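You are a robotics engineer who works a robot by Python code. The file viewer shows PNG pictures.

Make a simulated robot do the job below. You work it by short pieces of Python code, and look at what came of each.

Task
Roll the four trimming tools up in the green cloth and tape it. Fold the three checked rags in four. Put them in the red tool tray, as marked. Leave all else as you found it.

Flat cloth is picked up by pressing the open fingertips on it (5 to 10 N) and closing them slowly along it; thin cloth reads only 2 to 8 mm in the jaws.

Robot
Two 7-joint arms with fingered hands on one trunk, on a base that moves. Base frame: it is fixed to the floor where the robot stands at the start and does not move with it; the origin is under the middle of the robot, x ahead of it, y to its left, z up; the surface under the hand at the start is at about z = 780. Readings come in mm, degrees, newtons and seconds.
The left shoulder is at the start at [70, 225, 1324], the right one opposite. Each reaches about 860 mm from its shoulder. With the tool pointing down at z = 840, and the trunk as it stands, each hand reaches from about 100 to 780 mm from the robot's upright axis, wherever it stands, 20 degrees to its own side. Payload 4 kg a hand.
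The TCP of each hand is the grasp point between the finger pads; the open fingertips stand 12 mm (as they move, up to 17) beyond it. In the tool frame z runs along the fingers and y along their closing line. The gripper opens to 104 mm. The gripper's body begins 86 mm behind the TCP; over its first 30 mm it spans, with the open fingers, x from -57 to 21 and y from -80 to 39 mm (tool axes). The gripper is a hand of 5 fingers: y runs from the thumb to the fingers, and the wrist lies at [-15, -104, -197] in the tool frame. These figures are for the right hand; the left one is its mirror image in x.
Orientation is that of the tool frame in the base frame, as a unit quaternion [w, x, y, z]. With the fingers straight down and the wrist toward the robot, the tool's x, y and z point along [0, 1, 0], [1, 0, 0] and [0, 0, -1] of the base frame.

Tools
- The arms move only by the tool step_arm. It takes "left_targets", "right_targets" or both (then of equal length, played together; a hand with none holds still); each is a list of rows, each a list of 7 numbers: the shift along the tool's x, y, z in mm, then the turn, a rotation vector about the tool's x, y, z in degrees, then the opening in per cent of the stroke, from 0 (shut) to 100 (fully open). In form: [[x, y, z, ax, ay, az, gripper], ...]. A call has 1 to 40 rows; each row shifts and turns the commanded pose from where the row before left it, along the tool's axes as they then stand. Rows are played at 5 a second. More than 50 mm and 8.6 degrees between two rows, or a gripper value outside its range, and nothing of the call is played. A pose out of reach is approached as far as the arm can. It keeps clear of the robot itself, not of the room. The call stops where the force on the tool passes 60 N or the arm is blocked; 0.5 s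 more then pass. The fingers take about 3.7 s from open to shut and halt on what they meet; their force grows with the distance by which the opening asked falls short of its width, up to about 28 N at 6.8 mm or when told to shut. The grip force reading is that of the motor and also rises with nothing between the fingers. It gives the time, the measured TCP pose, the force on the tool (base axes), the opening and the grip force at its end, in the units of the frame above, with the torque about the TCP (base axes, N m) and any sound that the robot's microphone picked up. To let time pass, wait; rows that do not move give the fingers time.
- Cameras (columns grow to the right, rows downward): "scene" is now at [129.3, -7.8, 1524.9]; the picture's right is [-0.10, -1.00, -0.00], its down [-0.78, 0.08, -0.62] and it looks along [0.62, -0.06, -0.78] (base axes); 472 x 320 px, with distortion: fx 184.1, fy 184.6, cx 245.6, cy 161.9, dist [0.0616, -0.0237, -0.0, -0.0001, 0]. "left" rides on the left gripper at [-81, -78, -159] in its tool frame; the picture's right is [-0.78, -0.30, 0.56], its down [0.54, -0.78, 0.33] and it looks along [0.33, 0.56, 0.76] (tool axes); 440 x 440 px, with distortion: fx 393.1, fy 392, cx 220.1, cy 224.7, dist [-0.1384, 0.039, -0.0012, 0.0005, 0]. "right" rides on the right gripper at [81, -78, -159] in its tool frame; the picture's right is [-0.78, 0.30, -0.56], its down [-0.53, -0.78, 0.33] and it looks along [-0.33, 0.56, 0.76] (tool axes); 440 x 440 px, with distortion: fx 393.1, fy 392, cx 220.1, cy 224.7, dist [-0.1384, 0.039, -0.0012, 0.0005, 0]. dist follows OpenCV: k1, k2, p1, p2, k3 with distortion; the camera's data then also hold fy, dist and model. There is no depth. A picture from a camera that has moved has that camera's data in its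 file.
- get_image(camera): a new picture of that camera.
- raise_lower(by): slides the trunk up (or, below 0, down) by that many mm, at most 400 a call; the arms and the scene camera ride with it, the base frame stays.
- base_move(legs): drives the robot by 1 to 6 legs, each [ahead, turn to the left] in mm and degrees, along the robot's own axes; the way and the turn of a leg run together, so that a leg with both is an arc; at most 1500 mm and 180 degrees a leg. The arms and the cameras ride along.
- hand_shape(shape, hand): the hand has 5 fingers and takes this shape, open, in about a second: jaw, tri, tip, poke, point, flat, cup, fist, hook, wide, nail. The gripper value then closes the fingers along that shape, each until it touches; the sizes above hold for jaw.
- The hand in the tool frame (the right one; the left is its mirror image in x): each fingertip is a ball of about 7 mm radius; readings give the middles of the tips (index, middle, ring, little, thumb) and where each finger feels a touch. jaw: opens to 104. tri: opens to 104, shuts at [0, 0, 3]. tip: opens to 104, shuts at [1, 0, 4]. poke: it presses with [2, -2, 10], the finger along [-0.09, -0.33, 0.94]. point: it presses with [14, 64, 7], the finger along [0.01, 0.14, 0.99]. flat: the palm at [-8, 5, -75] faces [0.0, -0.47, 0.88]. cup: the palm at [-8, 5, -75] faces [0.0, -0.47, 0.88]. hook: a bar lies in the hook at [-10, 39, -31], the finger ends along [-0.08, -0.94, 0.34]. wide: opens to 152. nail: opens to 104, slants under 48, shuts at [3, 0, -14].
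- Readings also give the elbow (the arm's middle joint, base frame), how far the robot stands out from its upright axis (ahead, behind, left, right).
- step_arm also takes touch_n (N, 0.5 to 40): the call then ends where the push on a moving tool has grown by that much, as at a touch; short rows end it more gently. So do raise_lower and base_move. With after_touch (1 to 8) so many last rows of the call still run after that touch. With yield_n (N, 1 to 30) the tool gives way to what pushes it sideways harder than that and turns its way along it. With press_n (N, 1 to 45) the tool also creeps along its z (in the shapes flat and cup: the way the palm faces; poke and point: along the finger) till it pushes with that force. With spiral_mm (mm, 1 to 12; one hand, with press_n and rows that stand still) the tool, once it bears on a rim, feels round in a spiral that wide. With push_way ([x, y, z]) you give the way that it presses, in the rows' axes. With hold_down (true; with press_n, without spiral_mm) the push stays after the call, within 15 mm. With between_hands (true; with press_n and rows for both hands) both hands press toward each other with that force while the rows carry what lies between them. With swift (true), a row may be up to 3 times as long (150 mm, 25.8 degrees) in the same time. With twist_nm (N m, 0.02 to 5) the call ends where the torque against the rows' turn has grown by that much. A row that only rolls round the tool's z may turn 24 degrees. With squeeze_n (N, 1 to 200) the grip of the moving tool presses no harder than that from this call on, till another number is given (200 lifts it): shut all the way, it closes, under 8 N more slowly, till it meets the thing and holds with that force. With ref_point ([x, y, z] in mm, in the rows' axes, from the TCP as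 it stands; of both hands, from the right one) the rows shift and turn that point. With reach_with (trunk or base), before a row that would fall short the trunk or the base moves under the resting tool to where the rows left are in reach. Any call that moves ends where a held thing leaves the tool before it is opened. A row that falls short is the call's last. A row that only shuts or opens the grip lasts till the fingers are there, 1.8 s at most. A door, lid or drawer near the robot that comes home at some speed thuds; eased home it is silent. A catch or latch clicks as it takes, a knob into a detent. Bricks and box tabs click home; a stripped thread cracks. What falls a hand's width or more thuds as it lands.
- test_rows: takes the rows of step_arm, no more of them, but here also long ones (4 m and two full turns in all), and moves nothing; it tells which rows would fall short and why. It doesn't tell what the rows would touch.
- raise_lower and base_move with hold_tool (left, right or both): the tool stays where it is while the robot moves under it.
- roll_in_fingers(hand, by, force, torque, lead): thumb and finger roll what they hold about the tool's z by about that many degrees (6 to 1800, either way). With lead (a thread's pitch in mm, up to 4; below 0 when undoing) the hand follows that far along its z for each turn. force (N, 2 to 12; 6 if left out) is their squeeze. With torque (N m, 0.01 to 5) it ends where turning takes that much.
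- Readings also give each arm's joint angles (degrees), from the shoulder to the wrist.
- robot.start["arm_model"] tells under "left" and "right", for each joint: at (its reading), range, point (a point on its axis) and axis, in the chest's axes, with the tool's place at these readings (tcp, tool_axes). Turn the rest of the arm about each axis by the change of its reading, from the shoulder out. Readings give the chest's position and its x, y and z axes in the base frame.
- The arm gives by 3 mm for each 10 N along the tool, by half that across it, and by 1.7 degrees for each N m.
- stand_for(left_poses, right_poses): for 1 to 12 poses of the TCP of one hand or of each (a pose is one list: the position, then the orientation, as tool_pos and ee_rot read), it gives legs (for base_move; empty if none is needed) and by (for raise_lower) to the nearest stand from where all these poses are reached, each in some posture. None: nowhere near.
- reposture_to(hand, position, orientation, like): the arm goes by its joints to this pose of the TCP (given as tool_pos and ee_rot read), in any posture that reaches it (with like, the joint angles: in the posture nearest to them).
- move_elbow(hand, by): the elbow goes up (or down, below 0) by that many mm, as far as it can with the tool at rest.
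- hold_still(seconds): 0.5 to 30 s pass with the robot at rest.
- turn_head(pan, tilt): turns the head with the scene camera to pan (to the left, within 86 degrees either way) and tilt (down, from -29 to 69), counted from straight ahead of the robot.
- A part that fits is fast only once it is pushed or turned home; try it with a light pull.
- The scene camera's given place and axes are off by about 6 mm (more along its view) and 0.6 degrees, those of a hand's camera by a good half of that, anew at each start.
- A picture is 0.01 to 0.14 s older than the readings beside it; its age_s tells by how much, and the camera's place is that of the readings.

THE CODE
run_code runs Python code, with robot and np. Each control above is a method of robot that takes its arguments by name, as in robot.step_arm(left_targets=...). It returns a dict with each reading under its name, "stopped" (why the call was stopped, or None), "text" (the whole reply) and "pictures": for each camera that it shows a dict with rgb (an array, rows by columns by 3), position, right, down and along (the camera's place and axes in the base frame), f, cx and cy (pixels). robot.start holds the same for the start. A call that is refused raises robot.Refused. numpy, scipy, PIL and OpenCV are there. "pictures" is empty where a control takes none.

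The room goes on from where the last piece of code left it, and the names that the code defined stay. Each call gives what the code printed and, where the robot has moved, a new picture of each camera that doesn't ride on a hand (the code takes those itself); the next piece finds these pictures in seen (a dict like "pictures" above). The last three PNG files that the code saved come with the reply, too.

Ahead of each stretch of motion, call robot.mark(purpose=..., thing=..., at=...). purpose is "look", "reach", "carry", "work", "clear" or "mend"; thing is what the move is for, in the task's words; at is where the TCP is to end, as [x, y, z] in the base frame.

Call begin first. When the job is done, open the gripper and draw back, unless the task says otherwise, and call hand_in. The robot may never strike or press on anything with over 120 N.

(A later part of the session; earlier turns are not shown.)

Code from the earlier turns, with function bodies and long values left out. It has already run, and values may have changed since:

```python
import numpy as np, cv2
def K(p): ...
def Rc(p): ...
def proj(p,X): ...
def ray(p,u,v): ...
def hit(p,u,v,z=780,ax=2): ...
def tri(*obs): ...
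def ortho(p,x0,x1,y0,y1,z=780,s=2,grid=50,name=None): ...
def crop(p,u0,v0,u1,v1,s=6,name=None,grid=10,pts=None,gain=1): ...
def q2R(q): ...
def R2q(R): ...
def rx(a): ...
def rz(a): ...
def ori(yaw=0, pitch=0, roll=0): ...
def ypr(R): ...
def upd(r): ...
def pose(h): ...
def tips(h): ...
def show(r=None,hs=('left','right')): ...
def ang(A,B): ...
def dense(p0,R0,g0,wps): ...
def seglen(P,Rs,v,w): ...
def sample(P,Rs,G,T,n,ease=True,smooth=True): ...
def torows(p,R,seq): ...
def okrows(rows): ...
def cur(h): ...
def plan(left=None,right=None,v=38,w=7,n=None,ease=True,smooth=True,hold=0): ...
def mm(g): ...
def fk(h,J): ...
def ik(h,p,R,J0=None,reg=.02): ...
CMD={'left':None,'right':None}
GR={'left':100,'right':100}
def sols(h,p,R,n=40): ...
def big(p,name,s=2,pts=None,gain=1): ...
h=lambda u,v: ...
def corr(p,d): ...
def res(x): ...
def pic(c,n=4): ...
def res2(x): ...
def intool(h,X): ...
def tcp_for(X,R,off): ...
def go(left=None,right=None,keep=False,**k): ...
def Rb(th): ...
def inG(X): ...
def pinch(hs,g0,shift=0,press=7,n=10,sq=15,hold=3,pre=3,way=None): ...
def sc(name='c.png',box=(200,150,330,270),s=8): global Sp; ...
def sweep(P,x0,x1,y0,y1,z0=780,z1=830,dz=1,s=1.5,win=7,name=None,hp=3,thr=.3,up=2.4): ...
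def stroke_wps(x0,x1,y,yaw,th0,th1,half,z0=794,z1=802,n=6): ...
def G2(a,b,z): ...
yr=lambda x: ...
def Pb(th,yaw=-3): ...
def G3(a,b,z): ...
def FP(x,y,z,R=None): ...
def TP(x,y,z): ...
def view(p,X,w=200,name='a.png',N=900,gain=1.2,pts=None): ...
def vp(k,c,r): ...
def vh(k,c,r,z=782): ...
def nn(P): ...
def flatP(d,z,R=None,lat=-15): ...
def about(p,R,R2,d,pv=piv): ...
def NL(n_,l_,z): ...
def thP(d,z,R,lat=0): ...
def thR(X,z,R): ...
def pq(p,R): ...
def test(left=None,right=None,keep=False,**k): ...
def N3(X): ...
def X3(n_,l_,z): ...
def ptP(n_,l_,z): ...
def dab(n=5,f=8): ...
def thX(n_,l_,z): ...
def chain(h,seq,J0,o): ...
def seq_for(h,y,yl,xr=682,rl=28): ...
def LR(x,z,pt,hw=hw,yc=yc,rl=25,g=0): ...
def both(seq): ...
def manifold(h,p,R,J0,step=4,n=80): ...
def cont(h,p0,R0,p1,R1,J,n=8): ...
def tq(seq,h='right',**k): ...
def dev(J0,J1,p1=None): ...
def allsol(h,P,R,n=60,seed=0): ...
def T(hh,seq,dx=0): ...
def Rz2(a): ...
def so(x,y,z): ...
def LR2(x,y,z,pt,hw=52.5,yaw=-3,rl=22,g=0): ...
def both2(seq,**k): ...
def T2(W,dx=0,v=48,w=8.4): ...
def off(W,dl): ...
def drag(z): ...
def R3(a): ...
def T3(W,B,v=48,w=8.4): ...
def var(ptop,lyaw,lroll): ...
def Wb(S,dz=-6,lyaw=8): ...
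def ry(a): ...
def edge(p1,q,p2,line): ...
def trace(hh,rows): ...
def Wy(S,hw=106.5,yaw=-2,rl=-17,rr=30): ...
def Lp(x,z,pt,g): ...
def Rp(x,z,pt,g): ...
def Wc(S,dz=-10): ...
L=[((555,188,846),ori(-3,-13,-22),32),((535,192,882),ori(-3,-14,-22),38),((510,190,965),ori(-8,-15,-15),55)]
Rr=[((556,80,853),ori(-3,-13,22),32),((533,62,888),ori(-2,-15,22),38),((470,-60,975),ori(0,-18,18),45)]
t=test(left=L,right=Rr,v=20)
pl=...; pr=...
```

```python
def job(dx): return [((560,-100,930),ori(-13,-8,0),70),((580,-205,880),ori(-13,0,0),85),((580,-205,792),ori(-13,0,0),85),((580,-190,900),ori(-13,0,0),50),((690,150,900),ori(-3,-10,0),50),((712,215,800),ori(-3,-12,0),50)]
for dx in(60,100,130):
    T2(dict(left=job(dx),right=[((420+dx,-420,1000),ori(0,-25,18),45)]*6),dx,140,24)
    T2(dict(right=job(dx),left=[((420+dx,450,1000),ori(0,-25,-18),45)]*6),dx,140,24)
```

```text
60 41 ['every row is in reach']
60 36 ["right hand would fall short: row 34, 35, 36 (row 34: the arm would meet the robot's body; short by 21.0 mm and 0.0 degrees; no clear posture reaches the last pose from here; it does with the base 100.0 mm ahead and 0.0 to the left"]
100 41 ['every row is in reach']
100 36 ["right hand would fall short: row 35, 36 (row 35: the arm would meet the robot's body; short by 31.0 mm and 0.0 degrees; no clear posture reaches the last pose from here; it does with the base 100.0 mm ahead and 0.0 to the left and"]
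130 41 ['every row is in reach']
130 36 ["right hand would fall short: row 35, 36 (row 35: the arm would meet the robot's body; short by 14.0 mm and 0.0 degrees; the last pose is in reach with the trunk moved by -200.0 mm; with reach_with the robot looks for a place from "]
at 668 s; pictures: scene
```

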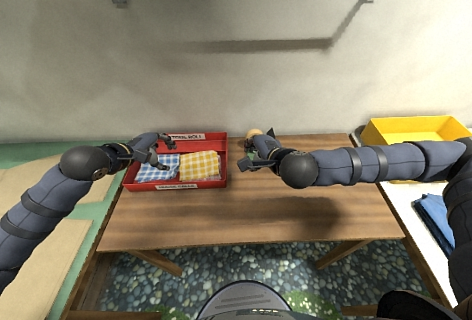

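```python
robot.mark(purpose='reach',thing='tool roll',at=[578,-205,880])
r=upd(robot.hand_shape(shape='jaw',hand='left')); GR['left']=100; CMD['left']=None
L=[((490,0,955),ori(-10,-10,-7),90),((470,-195,905),ori(-13,-2,0),82)]
Rr=[((420,-280,980),ori(22,-22,12),45),((400,-450,930),ori(60,-30,0),45)]
t=test(left=L,right=Rr)
if 'every row' in t['text']:
    r=go(left=L,right=Rr)
    r=upd(robot.base_move(legs=[[100,0]])); show(r)
    pr=pic('right'); big(pr,'r.png'); pl=pic('left'); big(pl,'l.png'); ps=pic('scene',8)
```

```text
14 rows: right hand would fall short: row 14 (row 14: joint 3, 5 at its end (1 is at the shoulder); short by 9.0 mm and 2.0 degrees; another posture of the arm reaches the last pose; with reach_with the robot looks for a place from which the rows are in reach)
left fingertips at the last pose, as now bent (base frame): [[526.0, -214.0, 904.0], [531.0, -198.0, 903.0], [530.0, -180.0, 905.0], [527.0, -163.0, 921.0], [413.0, -182.0, 901.0]]
right fingertips at the last pose, as now bent (base frame): [[407.0, -422.0, 940.0], [422.0, -431.0, 940.0], [405.0, -492.0, 973.0], [413.0, -501.0, 978.0], [388.0, -472.0, 910.0]]
at 668 s; pictures: scene
```

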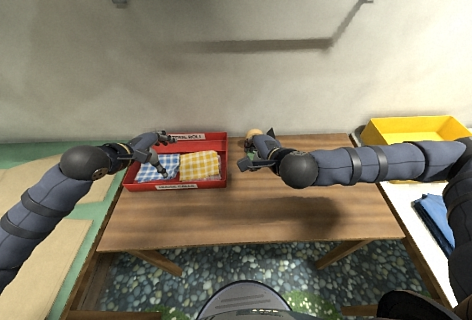

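```python
for Rr in([((420,-280,980),ori(18,-20,12),45),((400,-450,940),ori(40,-20,5),45)],[((420,-280,980),ori(12,-18,12),45),((400,-450,960),ori(25,-14,5),45)]):
    t=test(left=L,right=Rr)
    if 'every row' in t['text']: break
if 'every row' in t['text']:
    r=go(left=L,right=Rr)
    r=upd(robot.base_move(legs=[[100,0]])); show(r)
    pr=pic('right',6); big(pr,'r.png'); pl=pic('left',6); big(pl,'l.png'); ps=pic('scene',8)
```

```text
14 rows: every row is in reach
left fingertips at the last pose, as now bent (base frame): [[526.0, -214.0, 904.0], [531.0, -198.0, 903.0], [530.0, -180.0, 905.0], [527.0, -163.0, 921.0], [413.0, -182.0, 901.0]]
right fingertips at the last pose, as now bent (base frame): [[417.0, -424.0, 946.0], [429.0, -438.0, 945.0], [401.0, -489.0, 987.0], [406.0, -500.0, 991.0], [379.0, -468.0, 925.0]]
t 672.0 stopped None
  left [ 470.6 -195.6  905.2] ypr [-12.9  -2.4   0. ] F [0.0, 0.5, 0.2] gap 86.6 grip 0.0 J [56, -10, -76, 83, 16, -90, 67] elb [321.0, 145.0, 1035.0]
  right [ 400.9 -450.9  939. ] ypr [ 39.9 -20.2   5. ] F [-1.5, -2.0, 0.0] gap 46.0 grip 0.1 J [91, 101, -112, 98, 151, -43, -81] elb [8.0, -552.0, 1201.0]
t 673.6 stopped None
  left [ 571.4 -196.8  904.2] ypr [-13.   -2.4   0. ] F [1.6, 0.3, 1.2] gap 83.6 grip 0.0 J [56, -10, -76, 83, 16, -90, 67] elb [422.0, 145.0, 1035.0]
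  right [ 501.4 -451.8  938. ] ypr [ 39.8 -20.1   5.2] F [-2.2, -1.5, -0.3] gap 46.0 grip 0.1 J [91, 101, -112, 98, 151, -43, -81] elb [107.0, -553.0, 1201.0]
at 674 s; pictures: scene, r.png, l.png
```

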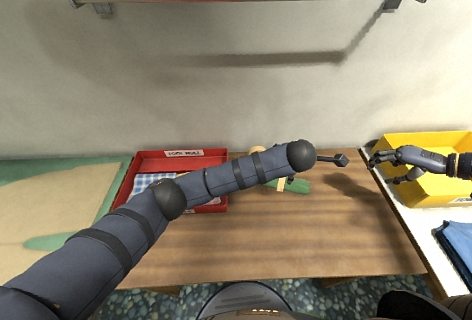

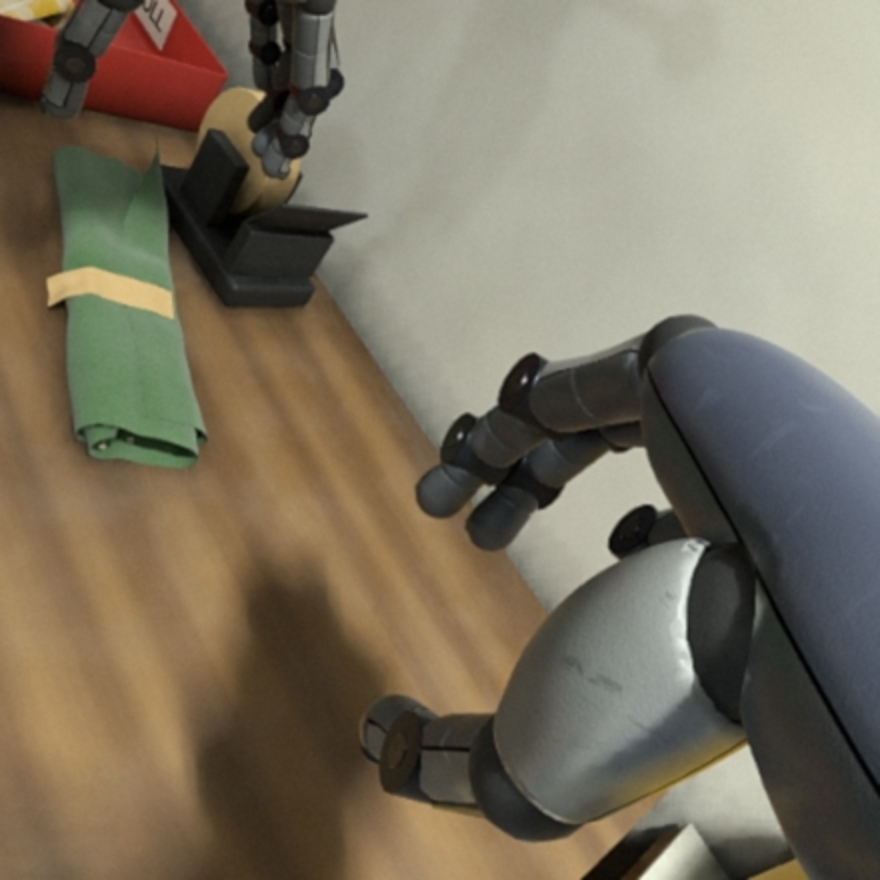

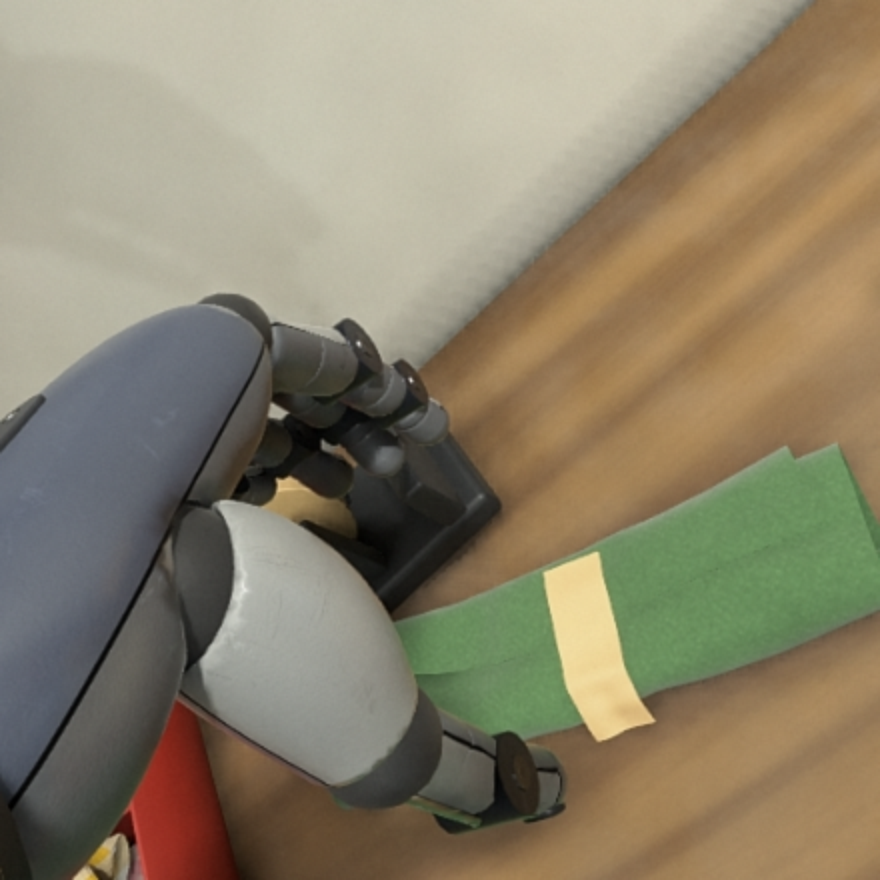

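```python
print('far',[hit(pl,*h(*q),794).round().tolist() for q in[(470,598),(545,572),(600,541),(690,503),(785,447)]])
print('near',[hit(pl,*h(*q),788).round().tolist() for q in[(540,737),(650,695),(720,674),(800,643),(878,610)]])
print('tab',tri((pl,*h(655,721)),(pr,*h(48,308))),tri((pl,*h(600,742)),(pr,*h(47,278))),'far end',tri((pl,*h(598,552)),(pr,*h(174,319))))
print('ends',hit(pr,*h(60,147),795).round(),hit(pr,*h(157,140),815).round(),hit(pr,*h(90,458),786).round(),hit(pr,*h(197,464),784).round())
view(pr,[570,-270,790],110,'b.png',gain=1.5)
```

```text
far [[633.0, -157.0, 794.0], [618.0, -190.0, 794.0], [612.0, -214.0, 794.0], [599.0, -249.0, 794.0], [590.0, -287.0, 794.0]]
near [[570.0, -149.0, 788.0], [556.0, -193.0, 788.0], [546.0, -217.0, 788.0], [537.0, -244.0, 788.0], [529.0, -270.0, 788.0]]
tab (array([ 549.5, -187.8,  783.1]), [0.2, 0.2]) (array([ 555.7, -167.2,  785.5]), [0.4, 0.4]) far end (array([ 608.2, -211.8,  796.9]), [0.5, 0.5])
ends [603. -55. 795.] [662. -61. 815.] [ 530. -288.  786.] [ 583. -300.  784.]
at 674 s; pictures: b.png
```

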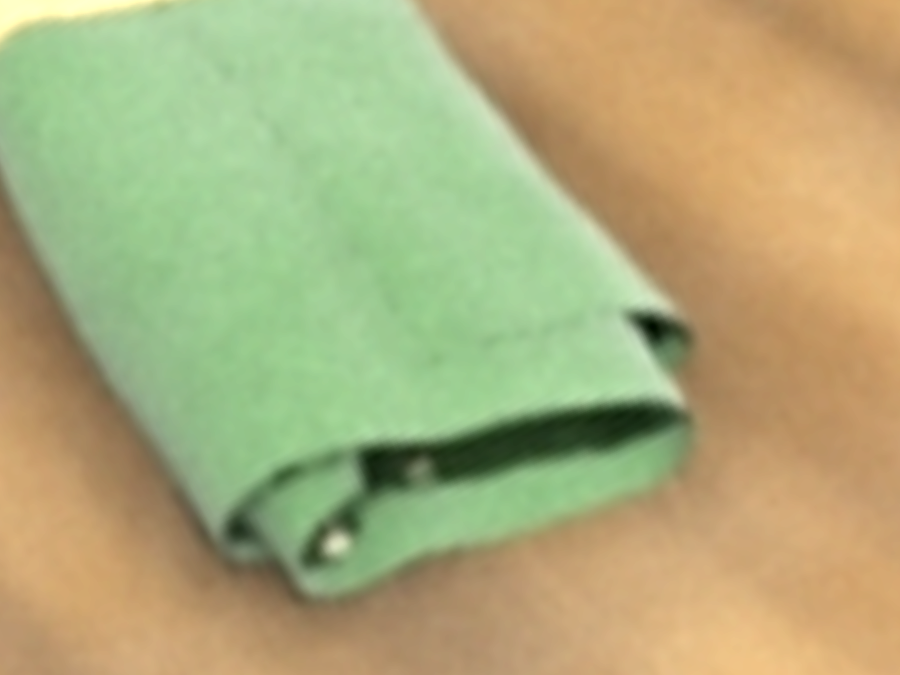

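```python
RG=ori(-19,0,0); G=np.array([579.5,-217.])
t=test(left=[((*G,840),RG,80),((*G,793),RG,80)])
if 'every row' in t['text']:
    r=go(left=[((*G,845),RG,80),((*G,808),RG,80)],quiet=True)
    r=go(left=[((*G,792.5),RG,80)],n=4,ease=False,touch_n=5); print(tips('left').round())
    pr=pic('right',4); view(pr,[580,-215,800],170,'b.png',gain=1.3); pl=pic('left',4); big(pl,'l.png')
```

```text
5 rows: every row is in reach
left fingertips at the last pose, as now bent (base frame): [[623.0, -238.0, 790.0], [629.0, -222.0, 790.0], [635.0, -207.0, 794.0], [640.0, -192.0, 810.0], [530.0, -200.0, 791.0]]
t 676.1 stopped None
  left [ 579.4 -217.   792.9] ypr [-19.    0.2  -0.4] F [1.0, -0.2, 1.1] gap 81.9 grip 0.1 J [56, -13, -88, 66, 22, -68, 69] elb [414.0, 132.0, 1031.1]
[[ 624. -239.  789.]
 [ 629. -223.  789.]
 [ 635. -208.  792.]
 [ 639. -192.  807.]
 [ 531. -201.  790.]]
at 676 s; pictures: scene, b.png, l.png
```

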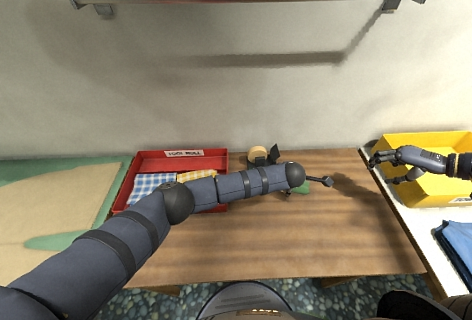

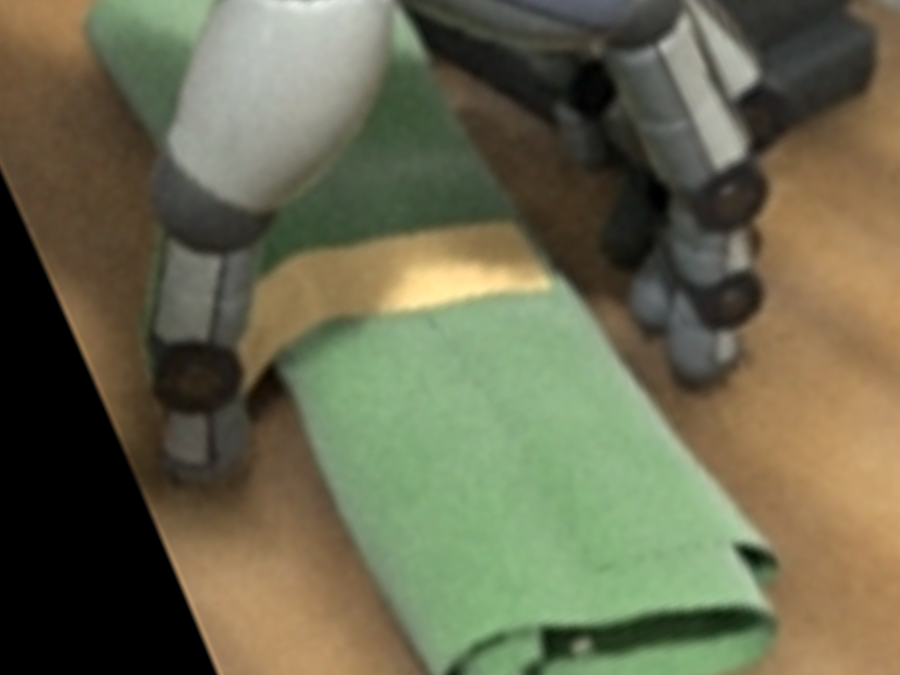

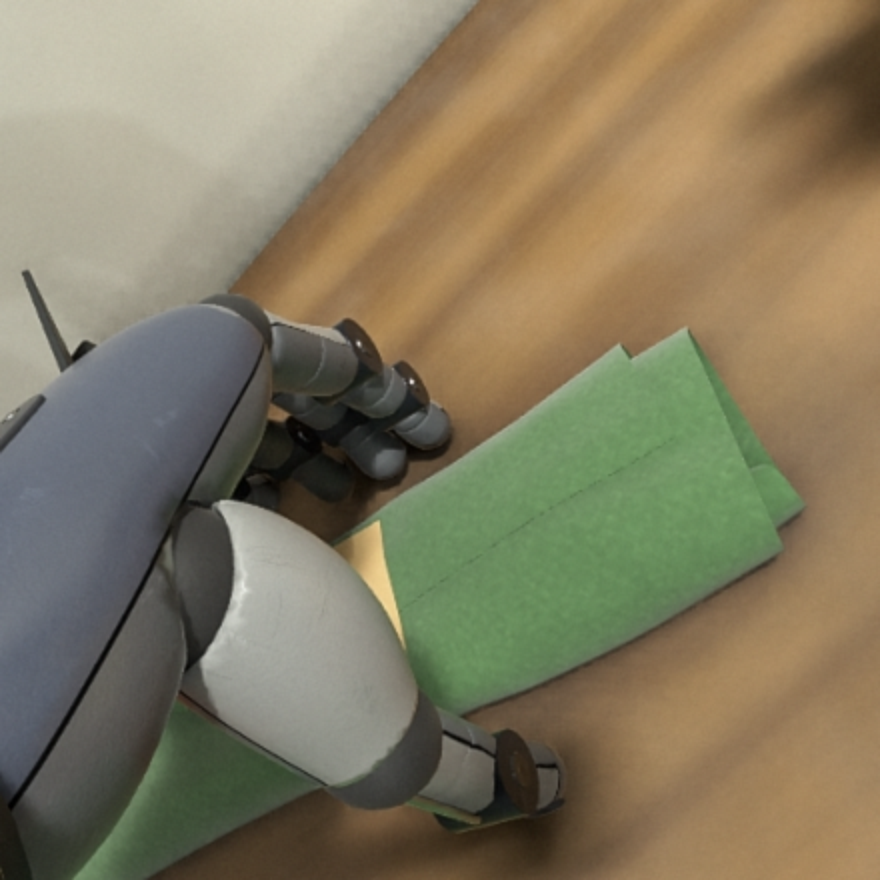

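```python
rows=[[0,0,0,0,0,0,80-(80-30)*(i+1)/14] for i in range(14)]+[[0,0,0,0,0,0,30]]*3
r=upd(robot.step_arm(left_targets=rows,squeeze_n=6)); GR['left']=30; CMD['left']=None; show(r,['left']); print(tips('left').round())
pr=pic('right',4); view(pr,[580,-215,800],190,'b.png',gain=1.3); pl=pic('left',4); big(pl,'l.png')
```

```text
t 680.4 stopped None
  left [ 579.4 -217.2  793. ] ypr [-19.    0.2  -0.4] F [0.8, 1.0, 2.2] gap 30.6 grip 2.6 J [56, -13, -88, 65, 22, -68, 69] elb [414.0, 132.0, 1031.1]
   * left_mean force: [0.56, 0.38, 1.7]
   * right_mean force: [-2.72, -0.69, -0.09]
[[ 597. -230.  790.]
 [ 607. -215.  789.]
 [ 606. -199.  792.]
 [ 613. -184.  804.]
 [ 563. -212.  790.]]
at 681 s; pictures: scene, b.png, l.png
```

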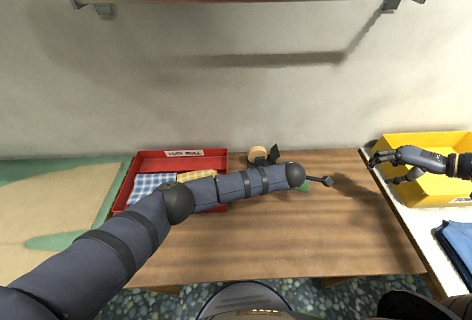

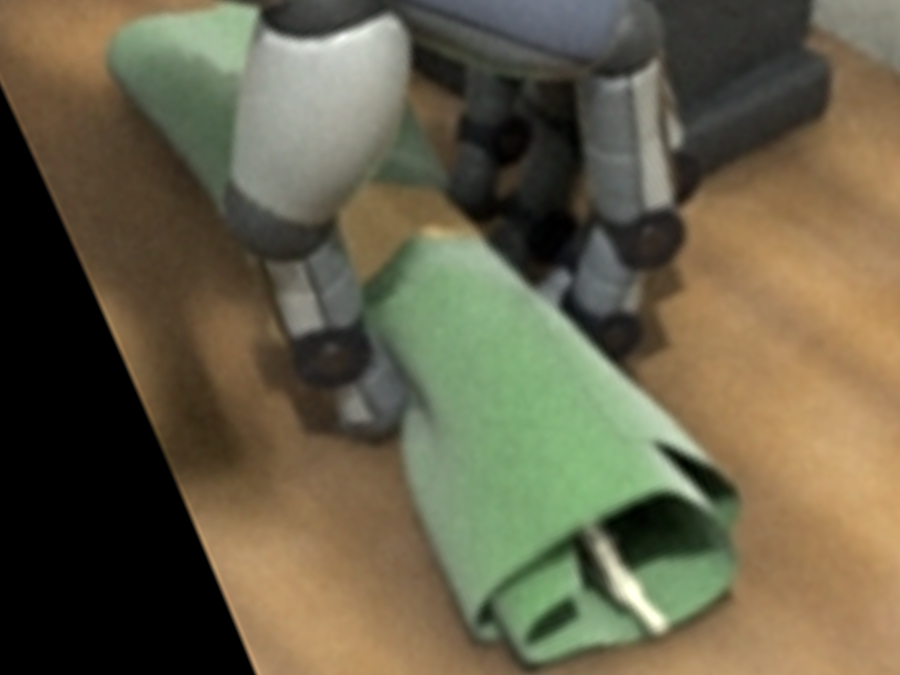

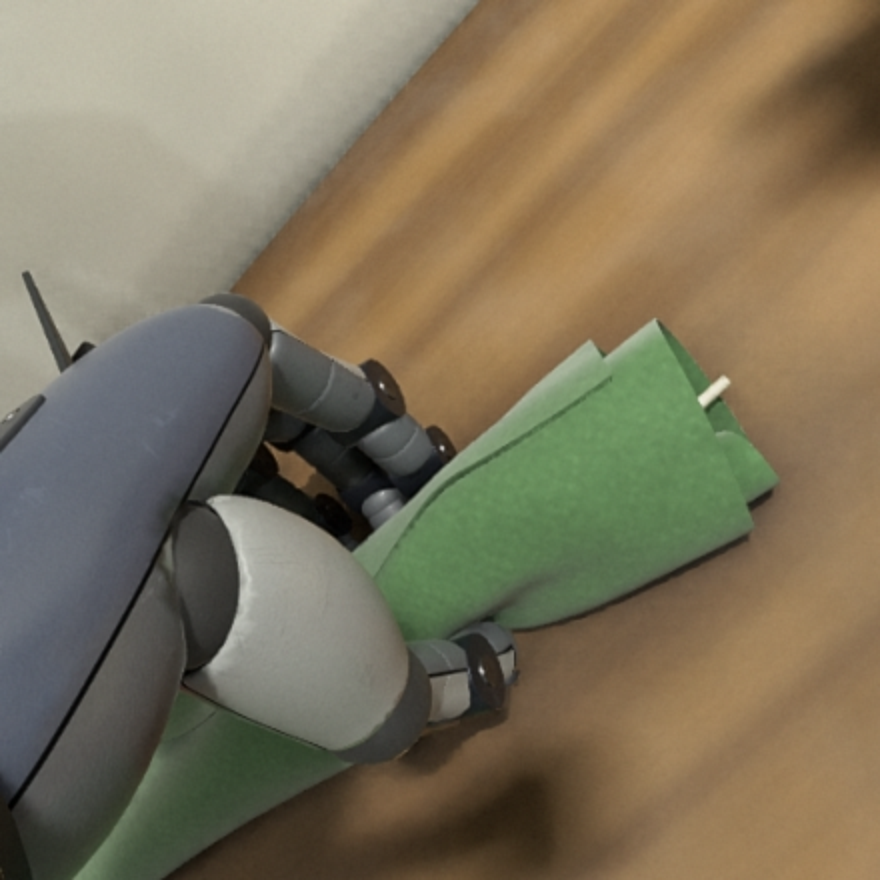

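```python
rows=[[0,0,0,0,0,0,g] for g in(27,24,22,22,22)]
r=upd(robot.step_arm(left_targets=rows,squeeze_n=6)); GR['left']=22; CMD['left']=None; show(r,['left'])
robot.mark(purpose='carry',thing='tool roll',at=[712,215,800])
r=go(left=[((*G,813),RG,22)],n=5,hold=2); print(tips('left').round())
pr=pic('right',4); view(pr,[590,-190,810],260,'b.png',gain=1.3); pl=pic('left',4); big(pl,'l.png')
```

```text
t 682.5 stopped None
  left [ 579.3 -217.2  793.2] ypr [-19.    0.2  -0.4] F [0.7, 0.9, 2.3] gap 24.9 grip 5.9 J [56, -13, -88, 65, 22, -68, 69] elb [414.0, 132.0, 1031.1]
   * left_mean force: [0.97, 1.03, 2.21]
   * right_mean force: [-2.68, -0.69, -0.06]
t 684.0 stopped None
  left [ 579.9 -217.1  812.4] ypr [-19.   -0.1   0.2] F [1.0, 0.4, -1.6] gap 20.7 grip 0.3 J [57, -12, -87, 68, 22, -71, 68] elb [419.0, 133.0, 1037.0]
   * left_mean force: [0.41, 0.12, -1.79]
   * right_mean force: [-2.7, -0.75, -0.01]
[[ 593. -228.  809.]
 [ 601. -212.  809.]
 [ 601. -195.  811.]
 [ 608. -181.  824.]
 [ 565. -212.  810.]]
at 684 s; pictures: scene, b.png, l.png
```

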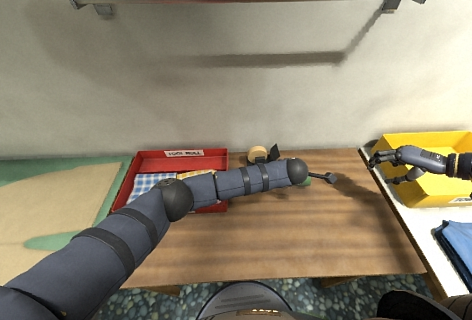

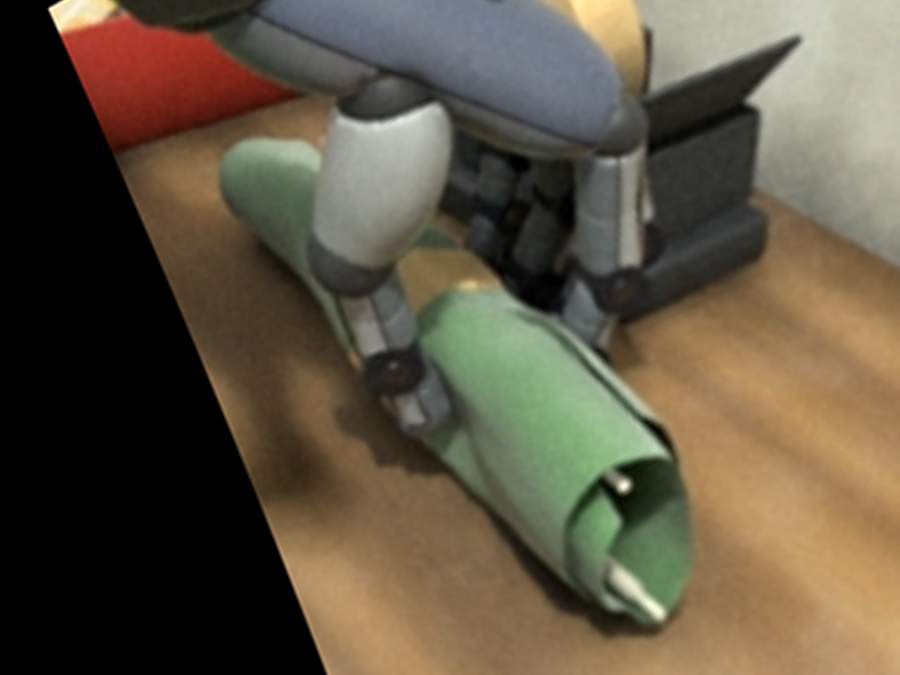

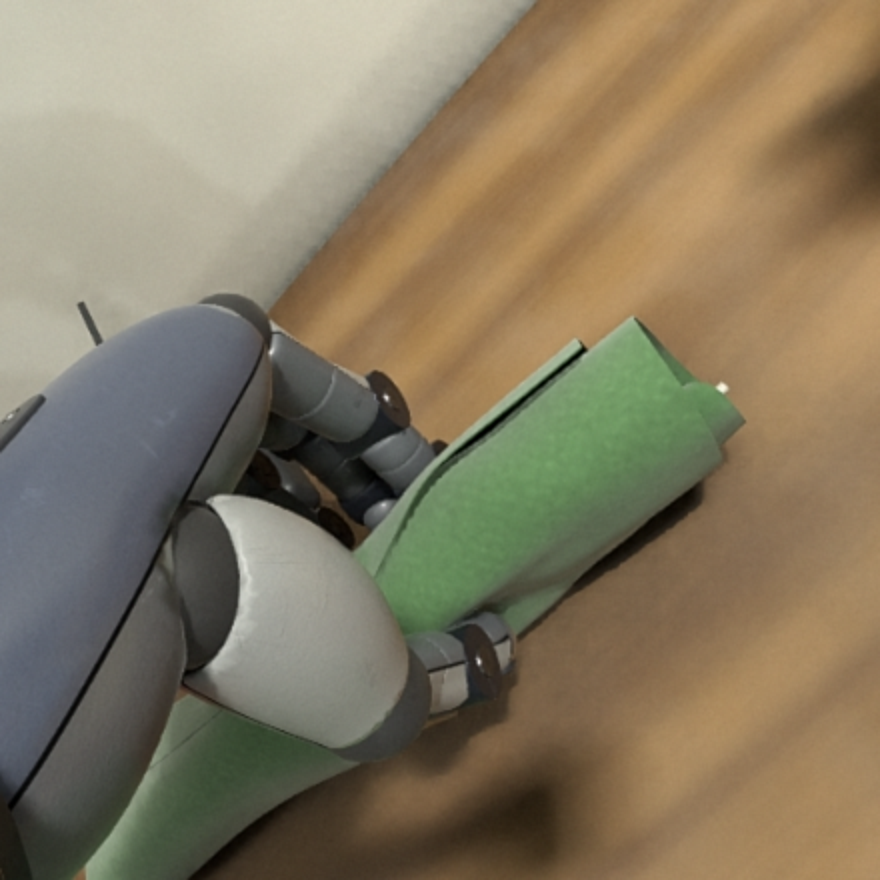

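```python
rows=[[0,0,0,0,0,0,g] for g in(18,14,10,8,8,8)]
r=upd(robot.step_arm(left_targets=rows,squeeze_n=5)); GR['left']=8; CMD['left']=None; show(r,['left'])
r=go(left=[((578,-215,832),ori(-19,0,-5),8),((575,-212,858),ori(-18,0,-9),8)],n=7,hold=2); print(tips('left').round())
pr=pic('right',4); view(pr,[590,-190,830],280,'b.png',gain=1.3); pl=pic('left',4); big(pl,'l.png')
```

```text
t 685.9 stopped None
  left [ 579.9 -217.1  812.3] ypr [-19.   -0.1   0.2] F [0.9, 0.6, -1.7] gap 14.4 grip 5.2 J [57, -12, -87, 68, 22, -71, 68] elb [419.0, 133.0, 1037.0]
   * left_mean force: [1.0, 0.41, -1.66]
   * right_mean force: [-2.68, -0.76, -0.08]
t 688.0 stopped None
  left [ 575.3 -211.9  858.7] ypr [-17.8  -0.   -9.1] F [1.5, 1.4, -0.2] gap 13.1 grip 4.6 J [61, -6, -85, 79, 28, -70, 74] elb [438.0, 171.0, 1051.0]
   * left_mean force: [1.34, 0.03, -1.08]
   * right_mean force: [-2.82, -0.8, -0.34]
[[ 586. -221.  856.]
 [ 592. -207.  854.]
 [ 592. -190.  853.]
 [ 600. -173.  863.]
 [ 560. -208.  856.]]
at 688 s; pictures: scene, b.png, l.png
```

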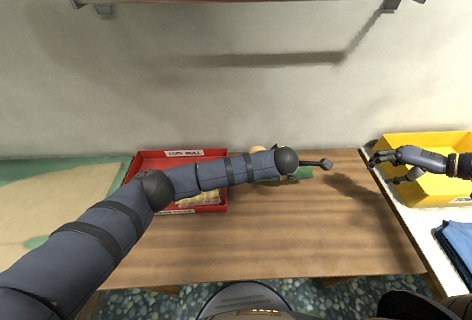

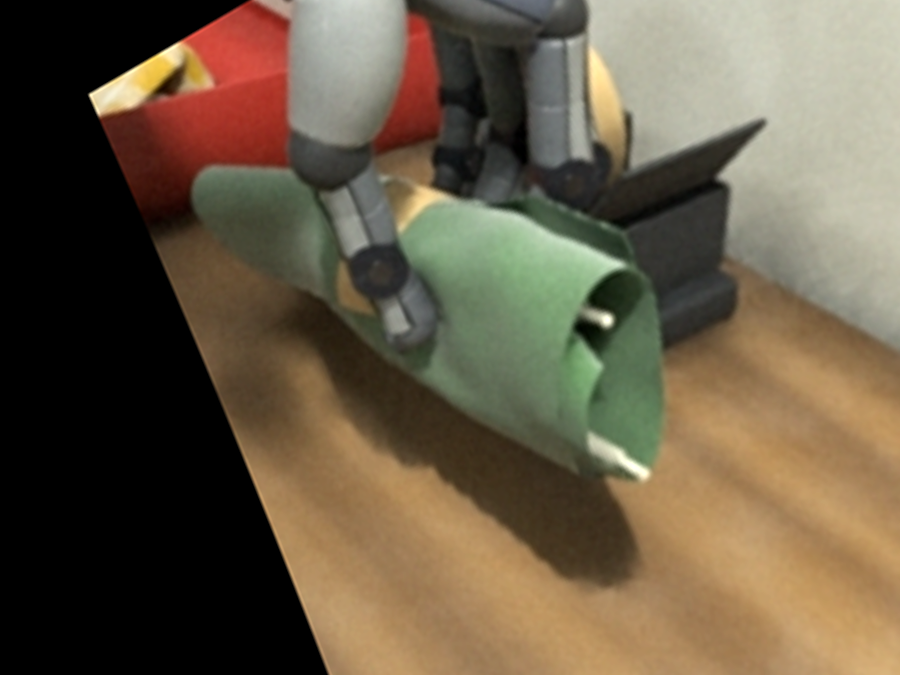

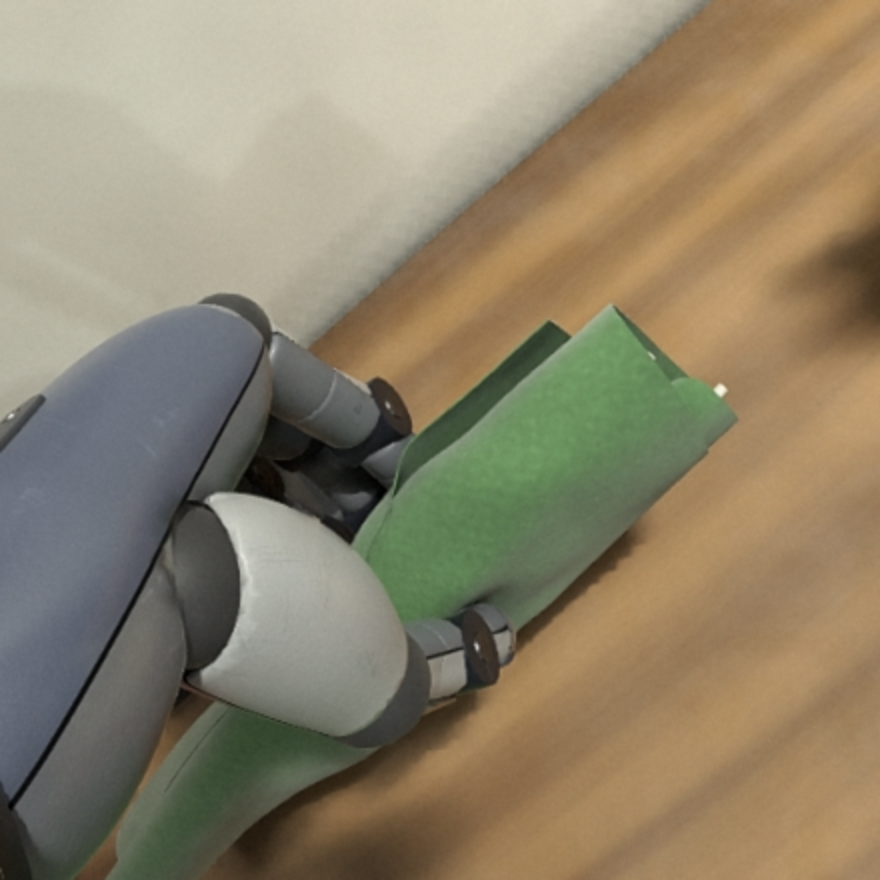

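```python
import inspect
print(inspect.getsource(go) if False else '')
show()
ps=pic('scene',3); big(ps,'s.png')
pr=pic('right',3); big(pr,'r.png')
pl=pic('left',3); big(pl,'l.png')
```

```text
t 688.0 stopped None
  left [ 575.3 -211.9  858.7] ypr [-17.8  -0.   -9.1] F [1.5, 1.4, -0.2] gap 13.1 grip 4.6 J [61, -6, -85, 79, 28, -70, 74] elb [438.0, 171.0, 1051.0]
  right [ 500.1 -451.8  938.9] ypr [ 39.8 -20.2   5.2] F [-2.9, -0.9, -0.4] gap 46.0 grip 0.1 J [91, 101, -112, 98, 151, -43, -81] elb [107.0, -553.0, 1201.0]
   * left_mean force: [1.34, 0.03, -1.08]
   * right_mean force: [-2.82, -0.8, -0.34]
at 688 s; pictures: s.png, r.png, l.png
```

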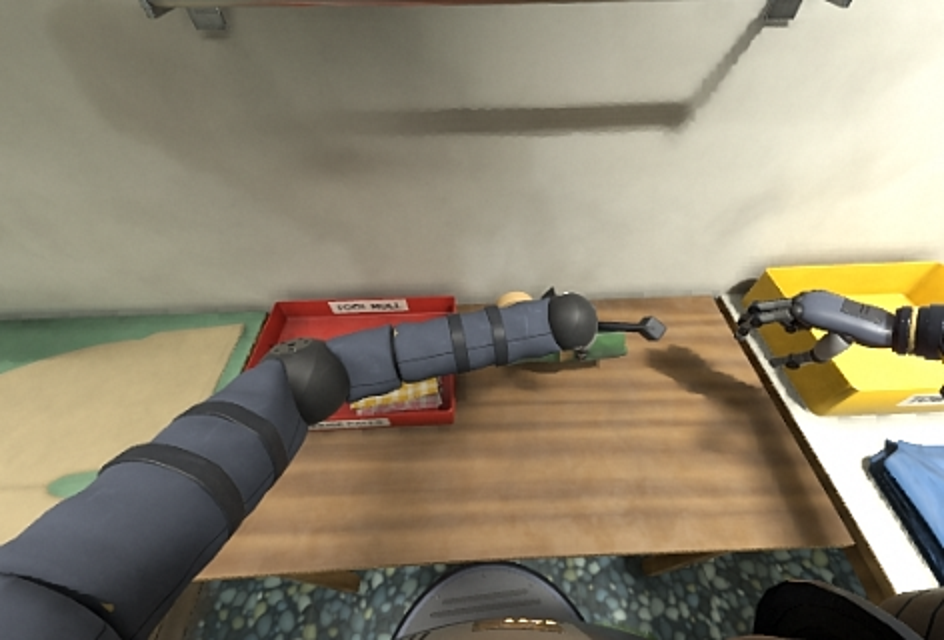

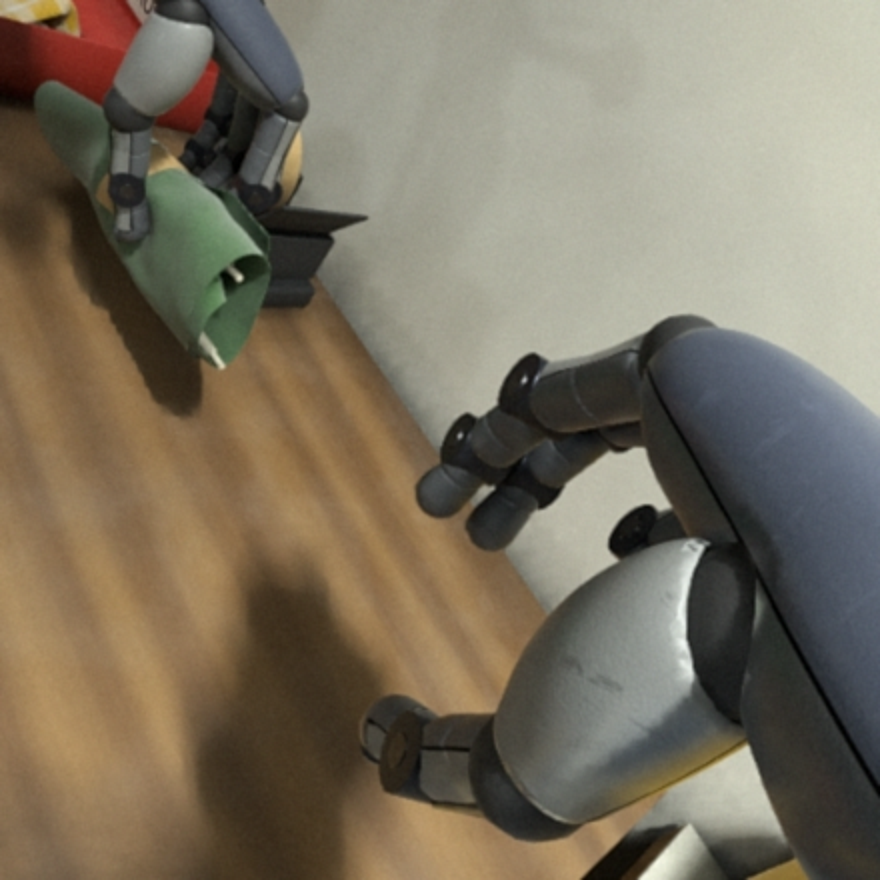

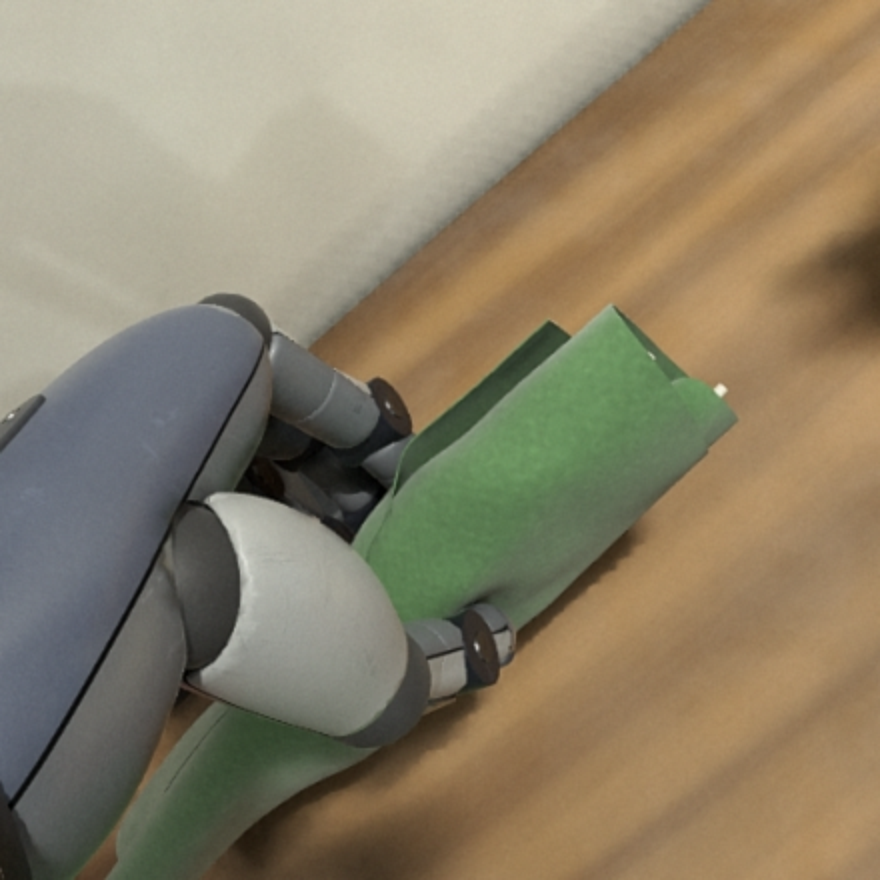

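```python
P,R=pose('left')
ax_=R[:,0]; print('tool x',ax_)
# vertical plane through TCP containing roll axis
n_=np.array([np.cos(np.radians(-18)),np.sin(np.radians(-18)),0])
def ray(p,u,v):
    a=np.array(hit(p,u,v,700)); o=np.array(p['position']); d=a-o; return o,d/np.linalg.norm(d)
for nm,(u,v) in dict(leftend=(42,92),leftend_b=(50,140),rtop=(265,245),rbot=(222,368)).items():
    o,d=ray(pr,u/2,v/2); t=((P-o)@n_)/(d@n_); print(nm,np.round(o+t*d))
import inspect
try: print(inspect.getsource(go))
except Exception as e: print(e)
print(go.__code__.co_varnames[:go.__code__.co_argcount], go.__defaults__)
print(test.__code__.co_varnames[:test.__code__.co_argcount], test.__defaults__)
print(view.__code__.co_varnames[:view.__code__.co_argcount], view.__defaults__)
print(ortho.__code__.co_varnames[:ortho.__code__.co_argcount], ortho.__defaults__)
```

```text
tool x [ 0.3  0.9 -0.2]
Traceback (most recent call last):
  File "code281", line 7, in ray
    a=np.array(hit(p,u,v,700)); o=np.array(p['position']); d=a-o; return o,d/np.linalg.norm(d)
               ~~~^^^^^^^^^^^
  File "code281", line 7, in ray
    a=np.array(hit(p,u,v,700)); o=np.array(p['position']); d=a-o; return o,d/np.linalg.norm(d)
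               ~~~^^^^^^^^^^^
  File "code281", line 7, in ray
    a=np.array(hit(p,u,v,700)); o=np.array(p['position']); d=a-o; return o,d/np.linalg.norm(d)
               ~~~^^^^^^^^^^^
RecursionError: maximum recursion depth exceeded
at 688 s; pictures: none, as the robot has not moved
```

```python
import dis
dis.dis(hit)
print(pr.keys())
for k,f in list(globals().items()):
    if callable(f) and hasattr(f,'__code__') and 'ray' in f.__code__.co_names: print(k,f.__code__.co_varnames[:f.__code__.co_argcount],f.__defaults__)
```

```text
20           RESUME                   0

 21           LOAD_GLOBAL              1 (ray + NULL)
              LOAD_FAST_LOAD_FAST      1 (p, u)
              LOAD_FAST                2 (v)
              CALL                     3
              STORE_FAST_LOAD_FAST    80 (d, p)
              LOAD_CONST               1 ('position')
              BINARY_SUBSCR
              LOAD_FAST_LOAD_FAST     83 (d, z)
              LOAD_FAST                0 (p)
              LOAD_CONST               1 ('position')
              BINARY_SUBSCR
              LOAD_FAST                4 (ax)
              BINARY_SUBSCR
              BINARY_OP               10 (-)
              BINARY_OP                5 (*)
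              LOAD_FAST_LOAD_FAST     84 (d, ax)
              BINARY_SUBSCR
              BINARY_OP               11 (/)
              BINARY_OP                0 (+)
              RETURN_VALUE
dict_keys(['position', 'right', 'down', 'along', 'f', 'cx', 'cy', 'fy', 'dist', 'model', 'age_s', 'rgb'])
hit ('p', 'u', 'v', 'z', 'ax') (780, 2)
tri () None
at 688 s; pictures: none, as the robot has not moved
```

```python
import cv2
def ray(p,u,v):
    K=np.array([[p['f'],0,p['cx']],[0,p['fy'],p['cy']],[0,0,1.]])
    q=cv2.undistortPointsIter(np.array([[[u,v]]],float),K,np.array(p['dist'],float),None,None,(cv2.TERM_CRITERIA_COUNT|cv2.TERM_CRITERIA_EPS,100,1e-9))[0,0]
    d=np.array(p['right'])*q[0]+np.array(p['down'])*q[1]+np.array(p['along'])
    return d/np.linalg.norm(d)
print(hit(ps,*h(275,300),833), hit(ps,*h(455,297),833))
P,R=pose('left')
n_=np.array([np.cos(np.radians(-18)),np.sin(np.radians(-18)),0])
for nm,(u,v) in dict(leftend=(42,92),leftend_b=(50,140),rtop=(265,245),rbot=(222,368)).items():
    o=np.array(pr['position']); d=ray(pr,*h(u,v)); t=((P-o)@n_)/(d@n_); print(nm,np.round(o+t*d))
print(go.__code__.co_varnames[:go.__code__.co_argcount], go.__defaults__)
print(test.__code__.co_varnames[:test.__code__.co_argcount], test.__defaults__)
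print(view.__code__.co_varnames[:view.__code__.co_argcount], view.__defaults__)
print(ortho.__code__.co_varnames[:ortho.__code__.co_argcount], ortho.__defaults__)
W=[((585,-185,900),ori(-16,0,-8),8),((610,-80,920),ori(-12,-2,-7),8),((650,60,920),ori(-8,-5,-6),8),((700,200,905),ori(-3,-9,-5),8)]
t=test(left=W); print(t['text'][:600])
```

```text
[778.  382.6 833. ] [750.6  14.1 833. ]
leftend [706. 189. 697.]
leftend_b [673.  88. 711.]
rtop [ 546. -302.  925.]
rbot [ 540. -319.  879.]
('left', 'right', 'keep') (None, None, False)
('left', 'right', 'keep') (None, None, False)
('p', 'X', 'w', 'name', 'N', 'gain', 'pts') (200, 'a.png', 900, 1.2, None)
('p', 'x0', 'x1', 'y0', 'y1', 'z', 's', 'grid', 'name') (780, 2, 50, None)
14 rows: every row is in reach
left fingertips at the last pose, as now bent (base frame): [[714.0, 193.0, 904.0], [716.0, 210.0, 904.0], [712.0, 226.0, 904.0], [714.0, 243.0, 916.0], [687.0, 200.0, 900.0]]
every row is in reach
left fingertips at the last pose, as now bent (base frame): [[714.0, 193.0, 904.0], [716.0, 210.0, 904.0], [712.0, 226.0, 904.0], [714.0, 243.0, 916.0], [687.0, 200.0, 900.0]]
at 688 s; pictures: scene
```

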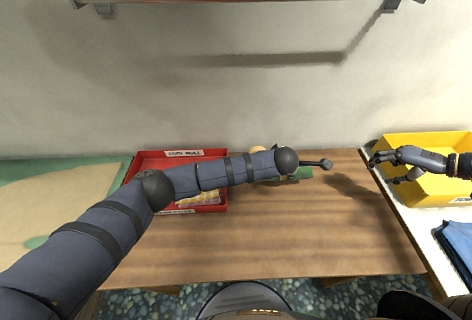

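```python
robot.mark(purpose='carry',thing='tool roll',at=[715,215,815])
W=[((583,-190,900),ori(-16,0,-8),8),((608,-90,928),ori(-13,-2,-7),8),((650,60,928),ori(-8,-5,-6),8),((700,200,912),ori(-3,-9,-5),8)]
r=go(left=W,v=22,w=4)
ps=pic('scene',3); big(ps,'s.png')
pr=pic('right',3); big(pr,'r.png')
pl=pic('left',3); big(pl,'l.png')
```

```text
t 693.2 stopped None
  left [700.6 200.1 912.7] ypr [-3.4 -8.9 -4.9] F [0.2, -0.8, 0.5] gap 13.1 grip 4.6 J [64, 50, -77, 102, 37, -54, 62] elb [358.0, 466.0, 1116.0]
at 693 s; pictures: scene, s.png, r.png, l.png
```

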